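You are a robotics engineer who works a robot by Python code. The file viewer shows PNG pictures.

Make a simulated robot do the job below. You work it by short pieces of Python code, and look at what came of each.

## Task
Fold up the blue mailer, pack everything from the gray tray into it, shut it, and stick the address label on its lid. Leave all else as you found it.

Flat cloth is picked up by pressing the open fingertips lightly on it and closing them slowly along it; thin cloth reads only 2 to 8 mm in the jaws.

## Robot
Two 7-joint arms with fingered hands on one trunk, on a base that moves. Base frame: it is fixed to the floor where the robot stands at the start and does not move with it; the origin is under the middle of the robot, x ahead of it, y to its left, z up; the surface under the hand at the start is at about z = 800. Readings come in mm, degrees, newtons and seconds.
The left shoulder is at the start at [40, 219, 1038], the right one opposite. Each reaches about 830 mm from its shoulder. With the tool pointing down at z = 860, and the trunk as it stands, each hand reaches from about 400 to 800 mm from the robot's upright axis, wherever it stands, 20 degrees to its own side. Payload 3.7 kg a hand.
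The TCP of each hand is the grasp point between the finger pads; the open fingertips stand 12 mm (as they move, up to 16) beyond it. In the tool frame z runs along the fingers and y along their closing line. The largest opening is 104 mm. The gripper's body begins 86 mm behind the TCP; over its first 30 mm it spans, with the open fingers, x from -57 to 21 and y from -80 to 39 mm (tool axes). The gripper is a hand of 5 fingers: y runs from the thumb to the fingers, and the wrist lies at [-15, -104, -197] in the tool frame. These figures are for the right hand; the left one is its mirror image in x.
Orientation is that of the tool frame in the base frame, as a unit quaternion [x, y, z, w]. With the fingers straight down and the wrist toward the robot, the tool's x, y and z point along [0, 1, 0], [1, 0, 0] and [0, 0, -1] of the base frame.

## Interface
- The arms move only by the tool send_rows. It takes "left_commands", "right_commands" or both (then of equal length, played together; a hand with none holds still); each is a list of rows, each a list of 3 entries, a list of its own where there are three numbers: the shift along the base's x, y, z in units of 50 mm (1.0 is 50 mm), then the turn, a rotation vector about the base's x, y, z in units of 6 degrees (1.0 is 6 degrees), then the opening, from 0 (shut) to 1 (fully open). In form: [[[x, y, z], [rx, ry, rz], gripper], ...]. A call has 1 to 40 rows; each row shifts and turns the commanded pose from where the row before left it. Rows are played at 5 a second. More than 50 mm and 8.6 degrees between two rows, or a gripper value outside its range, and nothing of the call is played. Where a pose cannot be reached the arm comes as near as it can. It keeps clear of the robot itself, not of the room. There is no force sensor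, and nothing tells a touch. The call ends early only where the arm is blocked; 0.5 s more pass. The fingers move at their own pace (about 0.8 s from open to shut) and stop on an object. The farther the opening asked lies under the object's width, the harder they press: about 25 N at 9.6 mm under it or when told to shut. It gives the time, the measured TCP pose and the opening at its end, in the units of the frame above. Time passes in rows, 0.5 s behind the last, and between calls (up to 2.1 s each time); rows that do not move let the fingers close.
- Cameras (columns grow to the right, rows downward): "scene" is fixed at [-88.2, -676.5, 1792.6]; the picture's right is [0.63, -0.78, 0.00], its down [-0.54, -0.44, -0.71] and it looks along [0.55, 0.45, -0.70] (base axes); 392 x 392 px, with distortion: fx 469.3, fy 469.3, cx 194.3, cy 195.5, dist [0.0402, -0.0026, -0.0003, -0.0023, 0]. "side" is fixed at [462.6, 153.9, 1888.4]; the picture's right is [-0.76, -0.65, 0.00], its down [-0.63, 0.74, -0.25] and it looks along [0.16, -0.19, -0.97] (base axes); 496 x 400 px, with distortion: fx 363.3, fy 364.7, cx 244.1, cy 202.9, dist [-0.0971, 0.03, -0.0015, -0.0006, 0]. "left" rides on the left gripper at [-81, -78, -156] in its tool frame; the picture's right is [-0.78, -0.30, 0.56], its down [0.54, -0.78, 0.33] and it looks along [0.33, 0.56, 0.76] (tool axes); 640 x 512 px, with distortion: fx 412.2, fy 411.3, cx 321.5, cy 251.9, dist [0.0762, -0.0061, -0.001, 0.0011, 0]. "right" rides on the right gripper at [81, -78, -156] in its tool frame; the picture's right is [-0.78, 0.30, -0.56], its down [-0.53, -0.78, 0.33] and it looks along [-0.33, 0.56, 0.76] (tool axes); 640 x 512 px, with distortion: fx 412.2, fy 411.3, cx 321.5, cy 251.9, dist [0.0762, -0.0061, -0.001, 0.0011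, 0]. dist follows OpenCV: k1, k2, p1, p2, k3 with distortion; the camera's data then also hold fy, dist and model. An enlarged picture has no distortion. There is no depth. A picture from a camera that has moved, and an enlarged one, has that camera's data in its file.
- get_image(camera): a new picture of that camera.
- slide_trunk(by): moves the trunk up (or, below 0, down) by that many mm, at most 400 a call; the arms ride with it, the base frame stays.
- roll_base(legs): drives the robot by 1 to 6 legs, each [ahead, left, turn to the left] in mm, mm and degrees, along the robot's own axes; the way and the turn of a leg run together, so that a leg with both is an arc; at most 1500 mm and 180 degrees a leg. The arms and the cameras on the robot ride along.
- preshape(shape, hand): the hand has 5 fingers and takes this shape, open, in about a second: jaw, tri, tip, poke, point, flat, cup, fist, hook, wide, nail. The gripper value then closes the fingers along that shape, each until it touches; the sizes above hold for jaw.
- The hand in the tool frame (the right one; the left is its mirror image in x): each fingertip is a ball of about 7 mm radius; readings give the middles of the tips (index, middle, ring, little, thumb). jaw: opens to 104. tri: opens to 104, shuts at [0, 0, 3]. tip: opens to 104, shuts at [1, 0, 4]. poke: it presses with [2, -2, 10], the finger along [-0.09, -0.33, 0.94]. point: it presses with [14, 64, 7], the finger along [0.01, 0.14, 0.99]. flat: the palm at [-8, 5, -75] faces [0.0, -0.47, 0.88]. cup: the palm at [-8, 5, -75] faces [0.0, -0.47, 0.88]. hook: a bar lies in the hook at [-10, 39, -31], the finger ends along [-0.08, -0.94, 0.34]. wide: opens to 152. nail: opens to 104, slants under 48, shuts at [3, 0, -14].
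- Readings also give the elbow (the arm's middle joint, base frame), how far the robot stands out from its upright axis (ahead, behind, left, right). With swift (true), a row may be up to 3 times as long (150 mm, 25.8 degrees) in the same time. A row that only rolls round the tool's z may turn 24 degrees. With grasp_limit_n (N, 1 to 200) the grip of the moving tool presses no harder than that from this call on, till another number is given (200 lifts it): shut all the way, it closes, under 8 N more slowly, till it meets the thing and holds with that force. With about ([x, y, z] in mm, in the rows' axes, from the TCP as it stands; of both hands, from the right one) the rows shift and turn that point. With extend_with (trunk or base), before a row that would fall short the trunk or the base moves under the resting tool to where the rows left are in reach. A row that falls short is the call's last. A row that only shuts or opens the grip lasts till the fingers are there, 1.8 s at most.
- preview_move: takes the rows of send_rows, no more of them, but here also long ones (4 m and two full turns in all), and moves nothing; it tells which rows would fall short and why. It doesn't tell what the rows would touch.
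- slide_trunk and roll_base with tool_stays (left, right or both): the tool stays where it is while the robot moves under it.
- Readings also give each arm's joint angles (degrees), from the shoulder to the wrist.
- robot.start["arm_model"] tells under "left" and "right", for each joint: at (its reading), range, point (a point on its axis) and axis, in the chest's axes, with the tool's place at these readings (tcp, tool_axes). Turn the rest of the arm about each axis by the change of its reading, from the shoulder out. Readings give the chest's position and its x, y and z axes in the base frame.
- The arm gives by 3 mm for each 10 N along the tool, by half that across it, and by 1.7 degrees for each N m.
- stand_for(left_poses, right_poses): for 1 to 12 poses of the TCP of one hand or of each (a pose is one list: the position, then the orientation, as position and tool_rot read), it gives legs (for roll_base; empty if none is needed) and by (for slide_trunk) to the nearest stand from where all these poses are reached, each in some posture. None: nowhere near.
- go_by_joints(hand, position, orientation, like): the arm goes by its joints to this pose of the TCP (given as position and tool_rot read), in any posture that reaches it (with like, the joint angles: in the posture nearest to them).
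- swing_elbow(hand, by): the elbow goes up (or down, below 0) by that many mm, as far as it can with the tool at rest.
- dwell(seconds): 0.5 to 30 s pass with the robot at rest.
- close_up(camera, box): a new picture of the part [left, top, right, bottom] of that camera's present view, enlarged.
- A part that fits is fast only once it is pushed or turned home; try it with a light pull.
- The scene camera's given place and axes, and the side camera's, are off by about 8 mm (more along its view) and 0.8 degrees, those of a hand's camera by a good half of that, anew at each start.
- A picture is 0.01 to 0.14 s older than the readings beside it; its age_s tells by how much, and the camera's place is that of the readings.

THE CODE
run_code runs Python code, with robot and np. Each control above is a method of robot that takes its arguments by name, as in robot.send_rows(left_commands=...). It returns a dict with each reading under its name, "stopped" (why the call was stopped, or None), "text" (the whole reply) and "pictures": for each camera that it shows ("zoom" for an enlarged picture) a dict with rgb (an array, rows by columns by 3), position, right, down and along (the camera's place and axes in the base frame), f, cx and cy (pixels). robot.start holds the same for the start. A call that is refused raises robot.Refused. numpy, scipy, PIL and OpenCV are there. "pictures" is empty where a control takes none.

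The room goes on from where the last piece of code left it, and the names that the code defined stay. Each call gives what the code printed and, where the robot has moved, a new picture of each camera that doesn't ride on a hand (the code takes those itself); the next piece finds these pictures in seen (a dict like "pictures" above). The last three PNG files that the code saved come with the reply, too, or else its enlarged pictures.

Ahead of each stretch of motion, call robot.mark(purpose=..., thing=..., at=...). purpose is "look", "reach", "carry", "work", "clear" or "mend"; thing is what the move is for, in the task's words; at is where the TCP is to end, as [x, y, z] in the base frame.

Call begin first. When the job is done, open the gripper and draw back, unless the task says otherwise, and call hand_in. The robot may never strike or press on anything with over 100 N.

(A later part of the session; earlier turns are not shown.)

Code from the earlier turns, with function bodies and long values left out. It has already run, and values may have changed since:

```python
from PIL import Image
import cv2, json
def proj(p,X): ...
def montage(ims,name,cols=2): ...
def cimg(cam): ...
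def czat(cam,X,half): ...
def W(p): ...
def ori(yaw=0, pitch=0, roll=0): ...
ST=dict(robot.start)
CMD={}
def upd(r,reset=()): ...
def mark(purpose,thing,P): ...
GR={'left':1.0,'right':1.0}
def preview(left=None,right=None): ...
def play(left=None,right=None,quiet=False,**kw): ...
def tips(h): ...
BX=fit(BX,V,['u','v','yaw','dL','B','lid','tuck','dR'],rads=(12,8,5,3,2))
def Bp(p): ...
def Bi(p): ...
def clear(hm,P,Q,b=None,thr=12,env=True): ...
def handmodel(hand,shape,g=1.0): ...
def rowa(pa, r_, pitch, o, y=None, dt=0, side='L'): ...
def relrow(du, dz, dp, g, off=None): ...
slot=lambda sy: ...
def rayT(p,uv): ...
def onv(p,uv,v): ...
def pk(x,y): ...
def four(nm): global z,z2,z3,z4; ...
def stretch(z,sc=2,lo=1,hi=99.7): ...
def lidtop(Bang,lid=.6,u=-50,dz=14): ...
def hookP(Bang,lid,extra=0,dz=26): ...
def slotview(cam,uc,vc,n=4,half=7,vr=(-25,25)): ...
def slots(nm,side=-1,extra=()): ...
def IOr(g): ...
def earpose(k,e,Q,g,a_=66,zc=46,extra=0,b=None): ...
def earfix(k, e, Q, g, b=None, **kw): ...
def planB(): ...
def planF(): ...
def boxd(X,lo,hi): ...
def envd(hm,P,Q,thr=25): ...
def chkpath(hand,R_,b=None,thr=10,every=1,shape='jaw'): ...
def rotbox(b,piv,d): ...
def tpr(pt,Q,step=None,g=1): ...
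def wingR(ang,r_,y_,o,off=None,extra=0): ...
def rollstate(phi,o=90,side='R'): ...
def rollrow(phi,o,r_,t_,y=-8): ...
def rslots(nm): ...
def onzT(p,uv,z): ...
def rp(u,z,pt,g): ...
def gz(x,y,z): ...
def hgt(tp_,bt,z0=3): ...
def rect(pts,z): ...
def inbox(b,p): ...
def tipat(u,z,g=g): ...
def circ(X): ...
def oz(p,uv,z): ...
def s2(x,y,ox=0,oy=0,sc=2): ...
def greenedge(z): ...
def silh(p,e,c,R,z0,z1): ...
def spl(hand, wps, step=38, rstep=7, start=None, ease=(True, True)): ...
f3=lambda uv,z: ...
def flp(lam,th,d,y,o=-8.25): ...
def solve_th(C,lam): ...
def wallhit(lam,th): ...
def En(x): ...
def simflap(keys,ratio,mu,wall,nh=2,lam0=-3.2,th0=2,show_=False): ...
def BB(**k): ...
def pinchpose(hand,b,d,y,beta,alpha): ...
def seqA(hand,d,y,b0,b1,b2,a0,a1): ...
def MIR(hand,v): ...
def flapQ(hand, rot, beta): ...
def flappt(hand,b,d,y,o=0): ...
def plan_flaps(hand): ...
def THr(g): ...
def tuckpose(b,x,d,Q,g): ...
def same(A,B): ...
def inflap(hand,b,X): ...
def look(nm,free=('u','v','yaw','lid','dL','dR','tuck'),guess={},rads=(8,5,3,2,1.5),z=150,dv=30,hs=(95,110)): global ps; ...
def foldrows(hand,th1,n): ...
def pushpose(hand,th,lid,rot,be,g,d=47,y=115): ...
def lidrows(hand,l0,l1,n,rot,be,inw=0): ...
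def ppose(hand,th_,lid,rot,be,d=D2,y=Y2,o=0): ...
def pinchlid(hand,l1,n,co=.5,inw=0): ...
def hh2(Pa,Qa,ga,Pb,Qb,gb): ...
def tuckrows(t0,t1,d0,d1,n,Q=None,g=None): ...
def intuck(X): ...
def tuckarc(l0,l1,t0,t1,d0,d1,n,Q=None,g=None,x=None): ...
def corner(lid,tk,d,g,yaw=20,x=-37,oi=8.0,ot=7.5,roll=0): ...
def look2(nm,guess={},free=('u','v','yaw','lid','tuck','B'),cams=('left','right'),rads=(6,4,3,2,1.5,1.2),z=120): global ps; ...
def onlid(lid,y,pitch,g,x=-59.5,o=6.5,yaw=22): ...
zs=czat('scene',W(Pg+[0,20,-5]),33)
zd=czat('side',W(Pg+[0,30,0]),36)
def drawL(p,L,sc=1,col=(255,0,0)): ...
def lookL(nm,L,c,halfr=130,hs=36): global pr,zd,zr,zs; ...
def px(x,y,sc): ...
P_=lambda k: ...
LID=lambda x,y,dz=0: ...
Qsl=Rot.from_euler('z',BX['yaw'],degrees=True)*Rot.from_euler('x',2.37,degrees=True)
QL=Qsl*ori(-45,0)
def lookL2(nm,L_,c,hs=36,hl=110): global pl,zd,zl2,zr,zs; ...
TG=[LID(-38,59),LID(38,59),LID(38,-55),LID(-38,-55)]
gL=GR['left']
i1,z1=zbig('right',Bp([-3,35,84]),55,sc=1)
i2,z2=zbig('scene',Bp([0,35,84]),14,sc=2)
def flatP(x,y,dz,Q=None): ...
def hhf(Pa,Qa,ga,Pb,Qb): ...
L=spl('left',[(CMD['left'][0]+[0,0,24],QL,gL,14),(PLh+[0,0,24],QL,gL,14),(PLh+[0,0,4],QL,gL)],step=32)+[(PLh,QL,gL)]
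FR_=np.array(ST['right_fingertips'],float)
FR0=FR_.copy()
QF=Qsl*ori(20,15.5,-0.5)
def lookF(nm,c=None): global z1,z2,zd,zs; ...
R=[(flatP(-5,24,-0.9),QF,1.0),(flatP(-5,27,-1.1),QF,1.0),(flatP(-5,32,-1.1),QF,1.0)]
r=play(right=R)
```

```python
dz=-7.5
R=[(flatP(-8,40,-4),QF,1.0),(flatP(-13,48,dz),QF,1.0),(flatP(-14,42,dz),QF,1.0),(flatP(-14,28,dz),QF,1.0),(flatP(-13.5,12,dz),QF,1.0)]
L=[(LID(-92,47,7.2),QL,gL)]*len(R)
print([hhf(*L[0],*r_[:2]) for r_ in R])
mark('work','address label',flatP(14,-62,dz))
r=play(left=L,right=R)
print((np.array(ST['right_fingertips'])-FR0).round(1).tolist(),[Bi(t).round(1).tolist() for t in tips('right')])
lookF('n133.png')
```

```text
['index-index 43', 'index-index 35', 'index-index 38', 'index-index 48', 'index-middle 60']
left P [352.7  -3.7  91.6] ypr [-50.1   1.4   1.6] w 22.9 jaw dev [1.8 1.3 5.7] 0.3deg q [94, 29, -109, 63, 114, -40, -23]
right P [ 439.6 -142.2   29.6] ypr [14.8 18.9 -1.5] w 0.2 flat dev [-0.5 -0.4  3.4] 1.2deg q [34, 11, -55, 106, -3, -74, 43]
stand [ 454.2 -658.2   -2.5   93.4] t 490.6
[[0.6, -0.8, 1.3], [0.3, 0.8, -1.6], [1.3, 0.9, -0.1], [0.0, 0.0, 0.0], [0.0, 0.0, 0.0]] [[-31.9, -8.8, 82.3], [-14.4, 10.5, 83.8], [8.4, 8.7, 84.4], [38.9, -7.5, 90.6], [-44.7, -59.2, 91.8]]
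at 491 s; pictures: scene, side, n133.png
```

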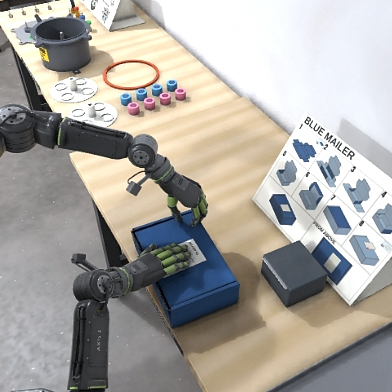

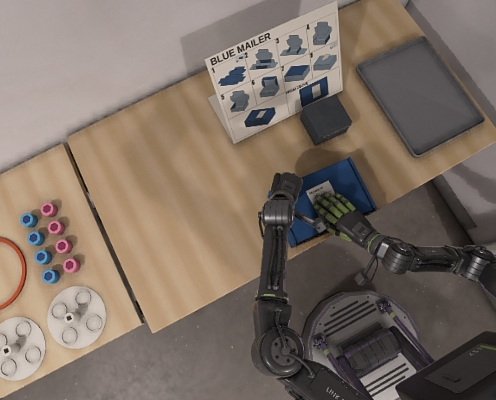

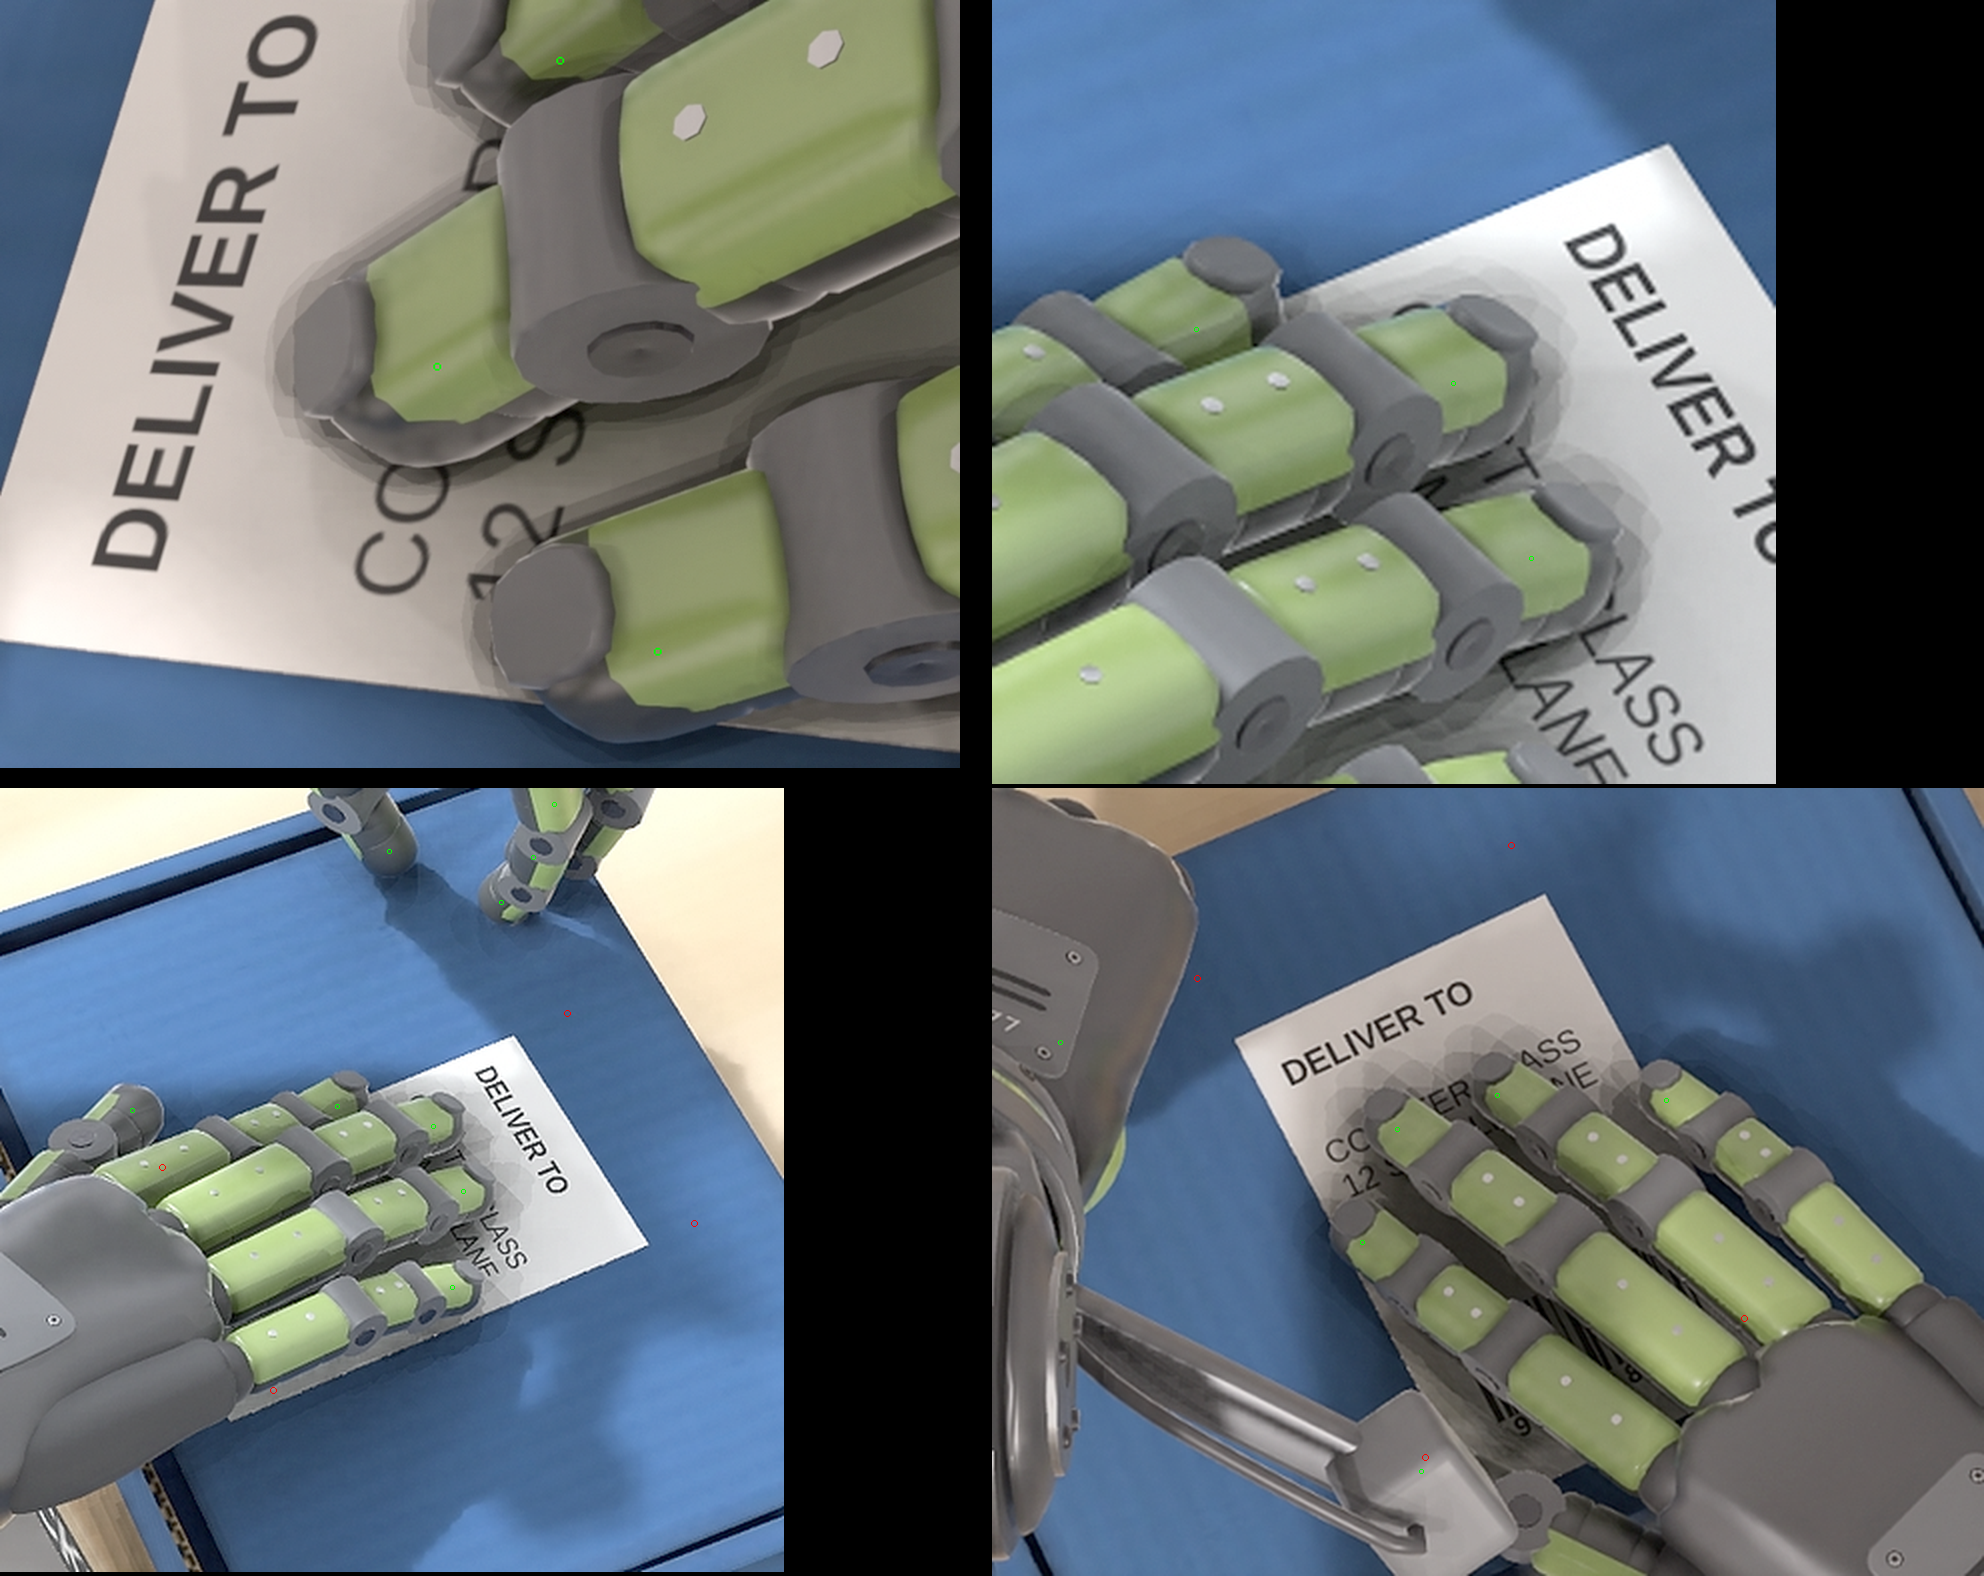

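```python
pts=[(-13,-8),(-12.5,-28),(-12,-45),(-11,-56),(-5,-59),(0,-50),(0,-30),(-0.5,-8),(-1,14),(-1,32),(2,41),(9,42),(12,32),(12.5,12),(13,-10),(14,-32),(15,-49),(15.5,-59)]
R=[(flatP(x,y,dz),QF,1.0) for x,y in pts]
r=play(right=R[:5])
print((np.array(ST['right_fingertips'])-FR0).round(1).tolist(),[Bi(t).round(1).tolist() for t in tips('right')])
lookF('n134.png',Bp([-10,-70,80]))
```

```text
left P [352.6  -3.7  91.6] ypr [-50.1   1.4   1.6] w 22.9 jaw dev [1.7 1.2 5.7] 0.3deg q [94, 29, -109, 63, 114, -40, -23]
right P [ 440.7 -213.    26.3] ypr [14.9 18.8 -1.8] w 0.2 flat dev [-1.1  0.2  3. ] 1.3deg q [28, 14, -59, 119, -9, -81, 46]
stand [ 454.2 -658.3   -2.5   93. ] t 492.1
[[0.2, 1.4, -1.5], [1.9, 0.2, -2.5], [0.8, 0.8, -2.2], [0.0, 0.0, 0.0], [0.0, 0.0, 0.0]] [[-24.7, -78.1, 82.2], [-8.3, -61.3, 81.1], [16.4, -62.3, 83.1], [46.2, -77.9, 87.5], [-37.3, -129.8, 88.2]]
at 492 s; pictures: scene, side, n134.png
```

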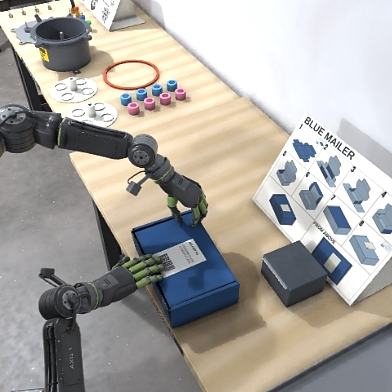

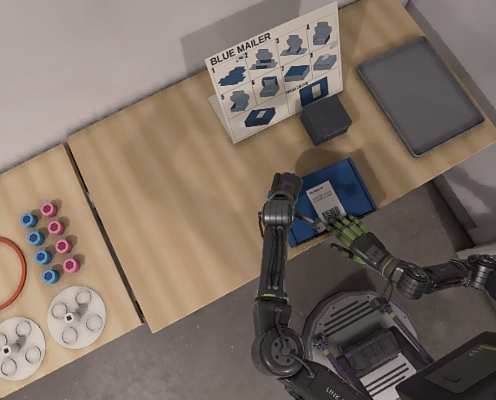

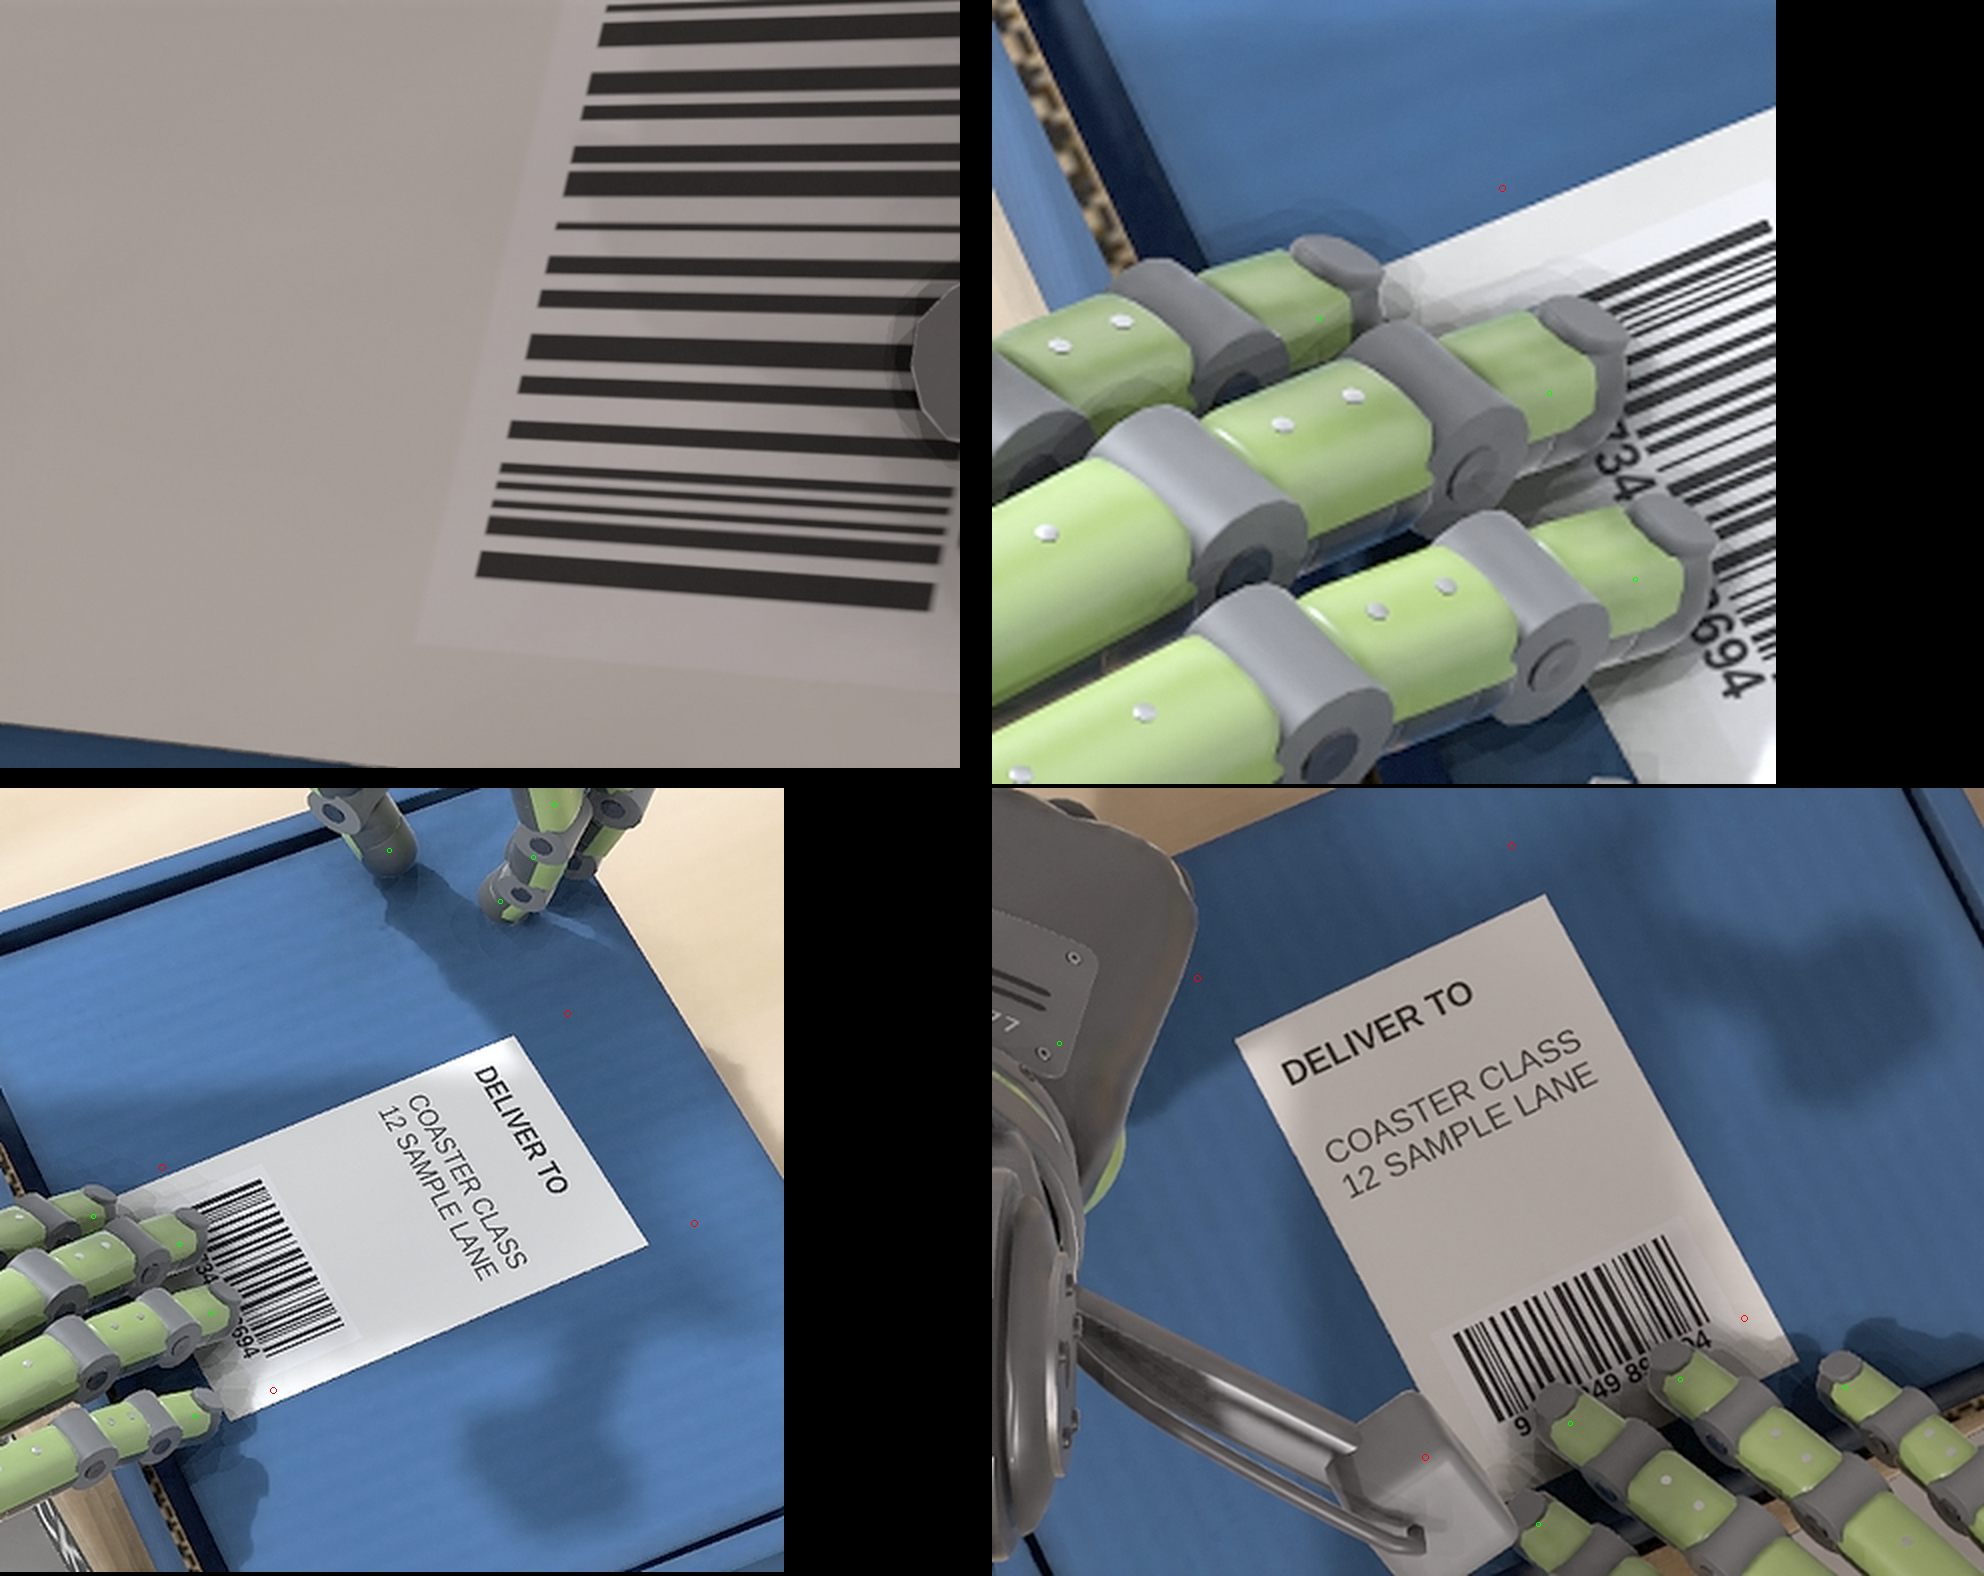

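```python
def rect(p,s=5,xr=(-50,55),yr=(-90,60)):
    xs=np.arange(xr[0],xr[1],1/s); ys=np.arange(yr[1],yr[0],-1/s); X_,Y_=np.meshgrid(xs,ys)
    o=LID(0,0,.5); ex=LID(1,0,.5)-o; ey=LID(0,1,.5)-o
    uv=proj(p,W(o+X_.reshape(-1,1)*ex+Y_.reshape(-1,1)*ey)).reshape(*X_.shape,2).astype(np.float32)
    return cv2.remap(p['rgb'],uv[...,0],uv[...,1],cv2.INTER_CUBIC)
def lmap(nm,cams=('side','scene','left')):
    ims=[]
    for c in cams:
        p=czat(c,W(Bp([0,-12,78])),{'side':32,'scene':30}[c]) if c in('side','scene') else cimg(c)
        A_=rect(p); g_=A_.astype(float).mean(2); ref=np.median(g_[230:380,150:350])
        ims.append(Image.fromarray(A_)); ims.append(Image.fromarray(np.clip(128+(g_/ref-1)*700,0,255).astype(np.uint8)).convert('RGB'))
    montage(ims[0::2]+ims[1::2],nm,len(cams))
lmap('n135.png')
```

```text
at 492 s; pictures: n135.png
```

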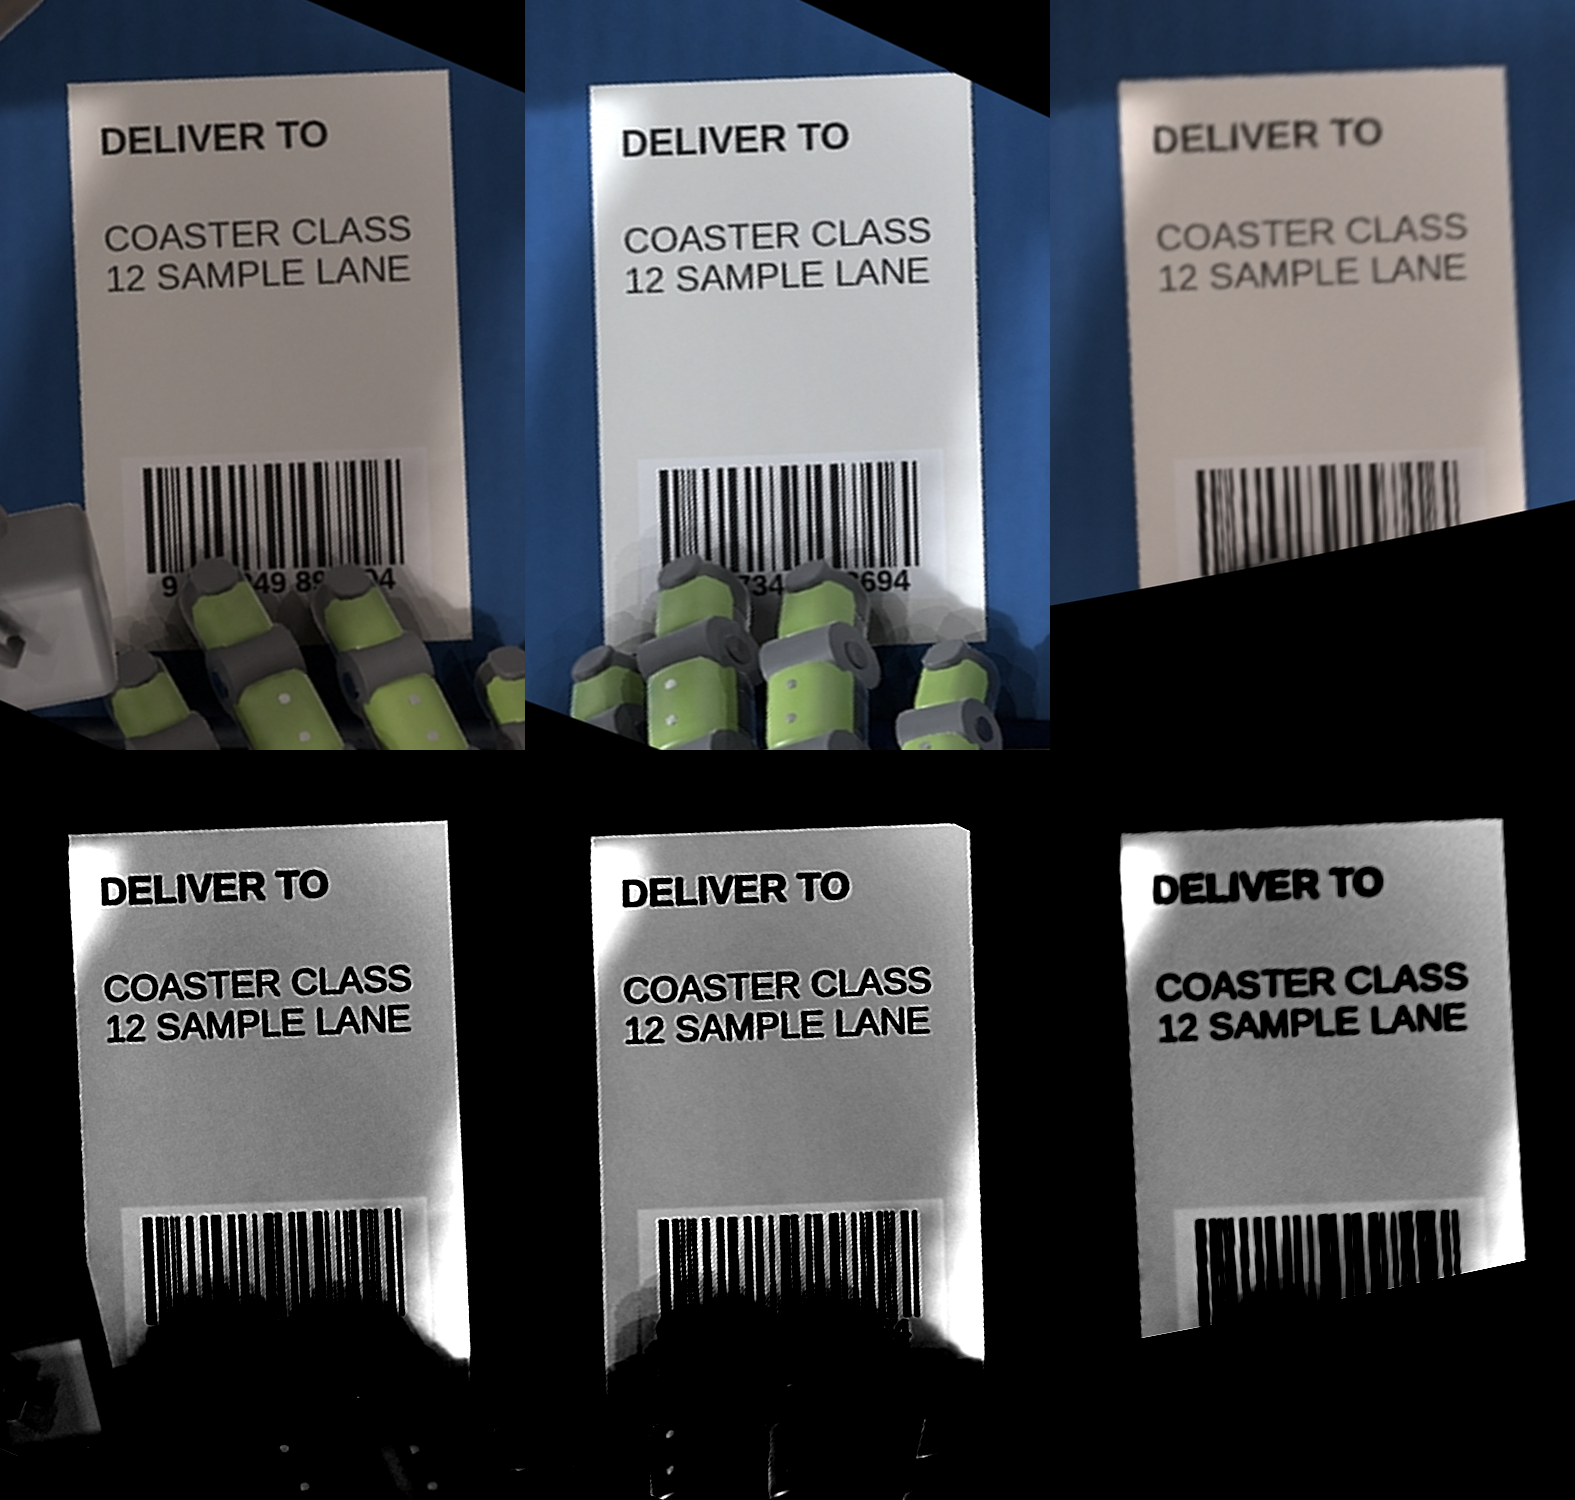

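```python
r=play(right=R[5:])
print((np.array(ST['right_fingertips'])-FR0).round(1).tolist(),[Bi(t).round(1).tolist() for t in tips('right')])
lmap('n136.png')
```

```text
left P [352.8  -3.7  91.6] ypr [-50.1   1.4   1.6] w 23.3 jaw dev [1.9 1.3 5.7] 0.3deg q [94, 29, -109, 63, 114, -40, -23]
right P [ 462.4 -214.    28.7] ypr [14.7 19.  -1.7] w 95.8 flat dev [0.1 1.1 5.4] 1.4deg q [27, 18, -58, 121, -7, -80, 46]
stand [ 454.2 -658.3   -2.5   93.3] t 495.2
[[-0.4, 0.1, 0.0], [0.3, 1.1, -1.0], [-0.4, 1.1, -0.8], [0.0, 0.0, 0.0], [0.0, 0.0, 0.0]] [[-1.8, -77.5, 83.1], [14.9, -58.5, 82.7], [39.4, -60.3, 84.5], [68.3, -77.1, 90.1], [-15.4, -128.7, 90.8]]
at 495 s; pictures: scene, side, n136.png
```

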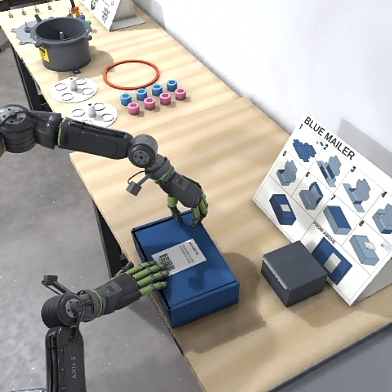

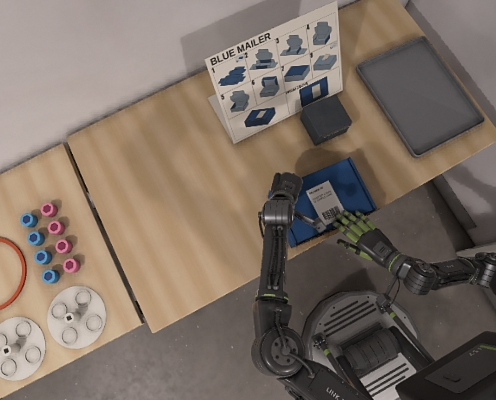

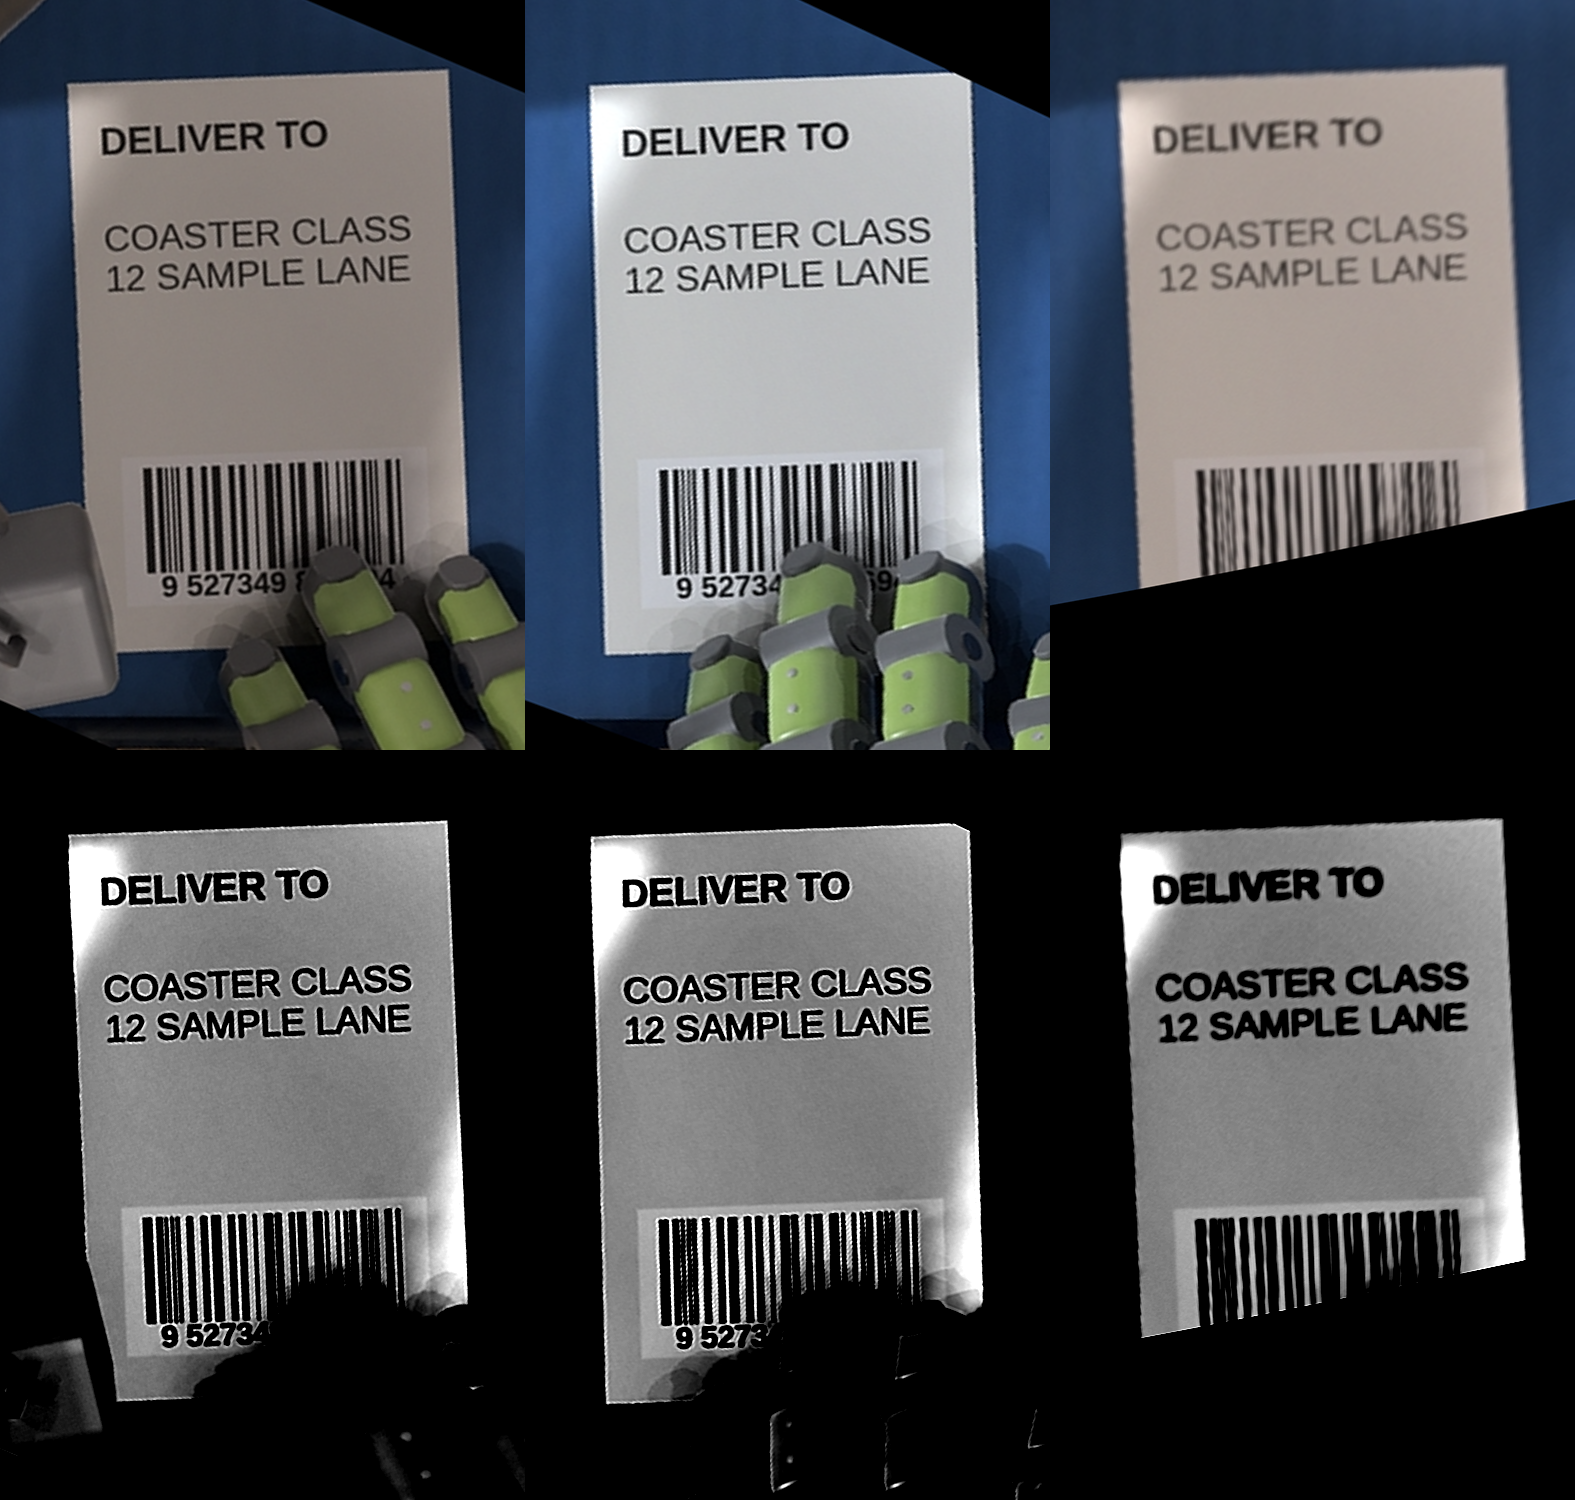

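```python
Pl=CMD['left'][0]; Pr=CMD['right'][0]
L=spl('left',[(Pl+[0,0,38],QL,gL,22),(Pl+[-110,-130,110],ori(-35,12),1.0)],step=38)
L=[(p_,q_,gL if i<2 else min(1.0,gL+.2*(i-1))) for i,(p_,q_,g_) in enumerate(L)]
R=spl('right',[(Pr+[0,-3,42],QF,1.0,22),(Pr+[95,-55,150],ori(15,22),1.0)],step=38)
n=max(len(L),len(R)); print(len(L),len(R))
chkpath('left',L,thr=20); chkpath('right',R,thr=20,shape='flat')
pv=preview(left=L+[L[-1]]*(n-len(L)),right=R+[R[-1]]*(n-len(R))); print(pv['text'][:40])
if 'every row' in pv['text']:
    mark('clear','blue mailer',R[-1][0])
    r=play(left=L,right=R)
    look2('n137.png',{},free=('u','v','yaw','lid','B','F'),z=80)
    lmap('n138.png',cams=('side','scene'))
```

```text
9 8
[-92.  47. 101.] [-50.   2.   2.] 0.24 ['middle/B+ 17', 'ring/B+ 15', 'index/lid- 11', 'middle/lid- 11', 'ring/lid- 15', 'thumb/lid- 11', 'thumb/sL- 16', 'thumb/iL- 16', 'thumb/dL+ 16'] []
[-96.  41. 123.] [-50.   2.   2.] 0.24 [] []
[-113.   17.  139.] [-47.   4.   2.] 0.44 [] []
[-132.  -11.  154.] [-44.   6.   1.] 0.64 [] []
[-151.  -38.  168.] [-41.   8.   1.] 0.84 [] []
[-167.  -62.  180.] [-38.  10.   1.] 1.0 [] []
[-178.  -77.  187.] [-37.  11.   0.] 1.0 [] []
[-185.  -87.  193.] [-36.  12.   0.] 1.0 [] []
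[-189.  -93.  196.] [-35.  12.   0.] 1.0 [] []
[  39. -153.   39.] [15. 18. -1.] 1.0 ['index/F+ 12', 'middle/F+ 14', 'ring/F+ 16', 'little/F+ 11', 'index/lid- 12', 'middle/lid- 8', 'ring/lid- 11', 'little/lid- 13', 'index/tuck+ 13', 'middle/tuck+ 16', 'ring/tuck+ 18', 'little/tuck+ 13'] []
[  42. -156.   63.] [15. 18. -1.] 1.0 [] []
[  63. -166.   92.] [15. 19. -1.] 1.0 [] []
[  88. -176.  119.] [15. 20. -1.] 1.0 [] []
[ 110. -185.  142.] [15. 21. -0.] 1.0 [] []
[ 124. -191.  157.] [15. 21. -0.] 1.0 [] []
[ 133. -195.  167.] [15. 22. -0.] 1.0 [] []
[ 138. -198.  173.] [15. 22.  0.] 1.0 [] []
preview 9 right hand would fall short: row 6, 7, 8 (row 6: joint 4 at its end (1 is at the shoulder); short by 20.0 mm and 1.0 degrees; the last pose is in reach with the trunk moved by 100.0 mm; with extend_with the robot looks for a place from which the rows are in reach)
left fingertips at the last pose, as now bent (base frame): [[461.0, 1.0, 996.0], [476.0, 9.0, 997.0], [489.0, 18.0, 1001.0], [502.0, 27.0, 1013.0], [446.0, 33.0, 990.0]]
right fingertips at the last pose, as now bent (base frame): [[294.0, -225.0, 1032.0], [304.0, -248.0, 1032.0], [292.0, -269.0, 1032.0], [263.0, -288.0, 1036.0], [2
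right hand would fall short: row 6, 7, 8
at 495 s; pictures: scene, side
```

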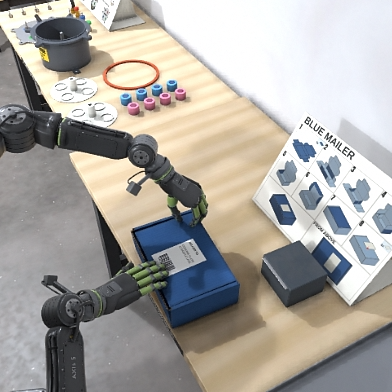

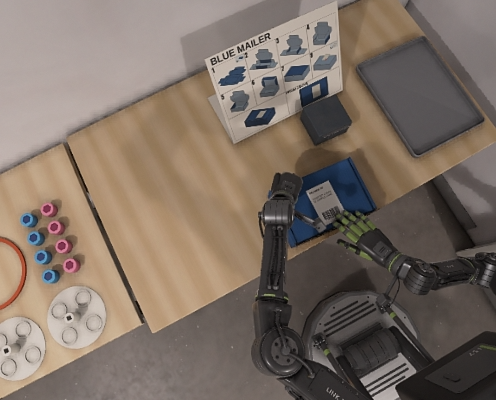

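```python
R=spl('right',[(Pr+[0,-3,42],QF,1.0,22),(Pr+[165,15,135],ori(15,20),1.0)],step=38)
n=max(len(L),len(R)); print(len(L),len(R))
chkpath('right',R,thr=20,shape='flat')
pv=preview(left=L+[L[-1]]*(n-len(L)),right=R+[R[-1]]*(n-len(R))); print(pv['text'][:40])
if 'every row' in pv['text']:
    mark('clear','blue mailer',R[-1][0])
    r=play(left=L,right=R)
    look2('n137.png',{},free=('u','v','yaw','lid','B','F'),z=80)
    lmap('n138.png',cams=('side','scene'))
```

```text
9 9
[  39. -153.   39.] [15. 18. -1.] 1.0 ['index/F+ 12', 'middle/F+ 13', 'ring/F+ 16', 'little/F+ 11', 'index/lid- 12', 'middle/lid- 8', 'ring/lid- 11', 'little/lid- 13', 'index/tuck+ 13', 'middle/tuck+ 16', 'ring/tuck+ 18', 'little/tuck+ 13'] []
[  44. -154.   63.] [15. 18. -1.] 1.0 [] []
[  72. -148.   84.] [15. 18. -1.] 1.0 [] []
[ 104. -142.  103.] [15. 19. -1.] 1.0 [] []
[ 136. -135.  121.] [15. 19. -0.] 1.0 [] []
[ 164. -129.  137.] [15. 20. -0.] 1.0 [] []
[ 182. -126.  147.] [15. 20. -0.] 1.0 [] []
[ 194. -123.  154.] [15. 20. -0.] 1.0 [] []
[ 202. -122.  158.] [15. 20.  0.] 1.0 [] []
preview 9 every row is in reach
left fingertips at the last pose, as now bent (base frame): [[461.0, 1.0, 996.0], [476.0, 9.0, 997.0], [489.0, 18.0, 1001.0], [502.0, 27.0, 1013.0], [446.0, 33.0, 990.0]]
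right fingertips at the last pose, as now bent (base frame): [[336.0, -316.0, 1014.0], [346.0, -339.0, 1014.0], [334.0, -360.0, 1014.0], [305.0, -379.0, 1019.0], [295.0, -281.0, 1022.0]]
every row is in reach
left fingertips at
left P [ 239.9 -134.5  197.3] ypr [-34.8  11.8   0.2] w 96.6 jaw dev [-1.   0.4  1.4] 0.3deg q [123, 66, -123, 112, 88, -35, 16]
right P [ 627.8 -201.   157.7] ypr [15.1 20.2 -0.3] w 0.0 flat dev [ 0.5 -0.9 -0.6] 0.4deg q [32, 42, -27, 136, 31, -82, 36]
stand [ 454.2 -658.3   -2.5   93.7] t 498.3
{'u': 438.1, 'v': -59.9, 'yaw': -5.4, 'lid': 91.0, 'B': 90.8, 'F': 84.6} med res 0.25
fingers on lid [[162.3, 131.9, -135.3], [180.3, 112.2, -136.8], [203.9, 113.2, -139.3]] thumb on tuck [ 149.8 -148.   -19.5] [12.0, 94.0, -21.1] [41.3, 58.0, -47.0]
at 501 s; pictures: scene, side, n137.png, n138.png
```

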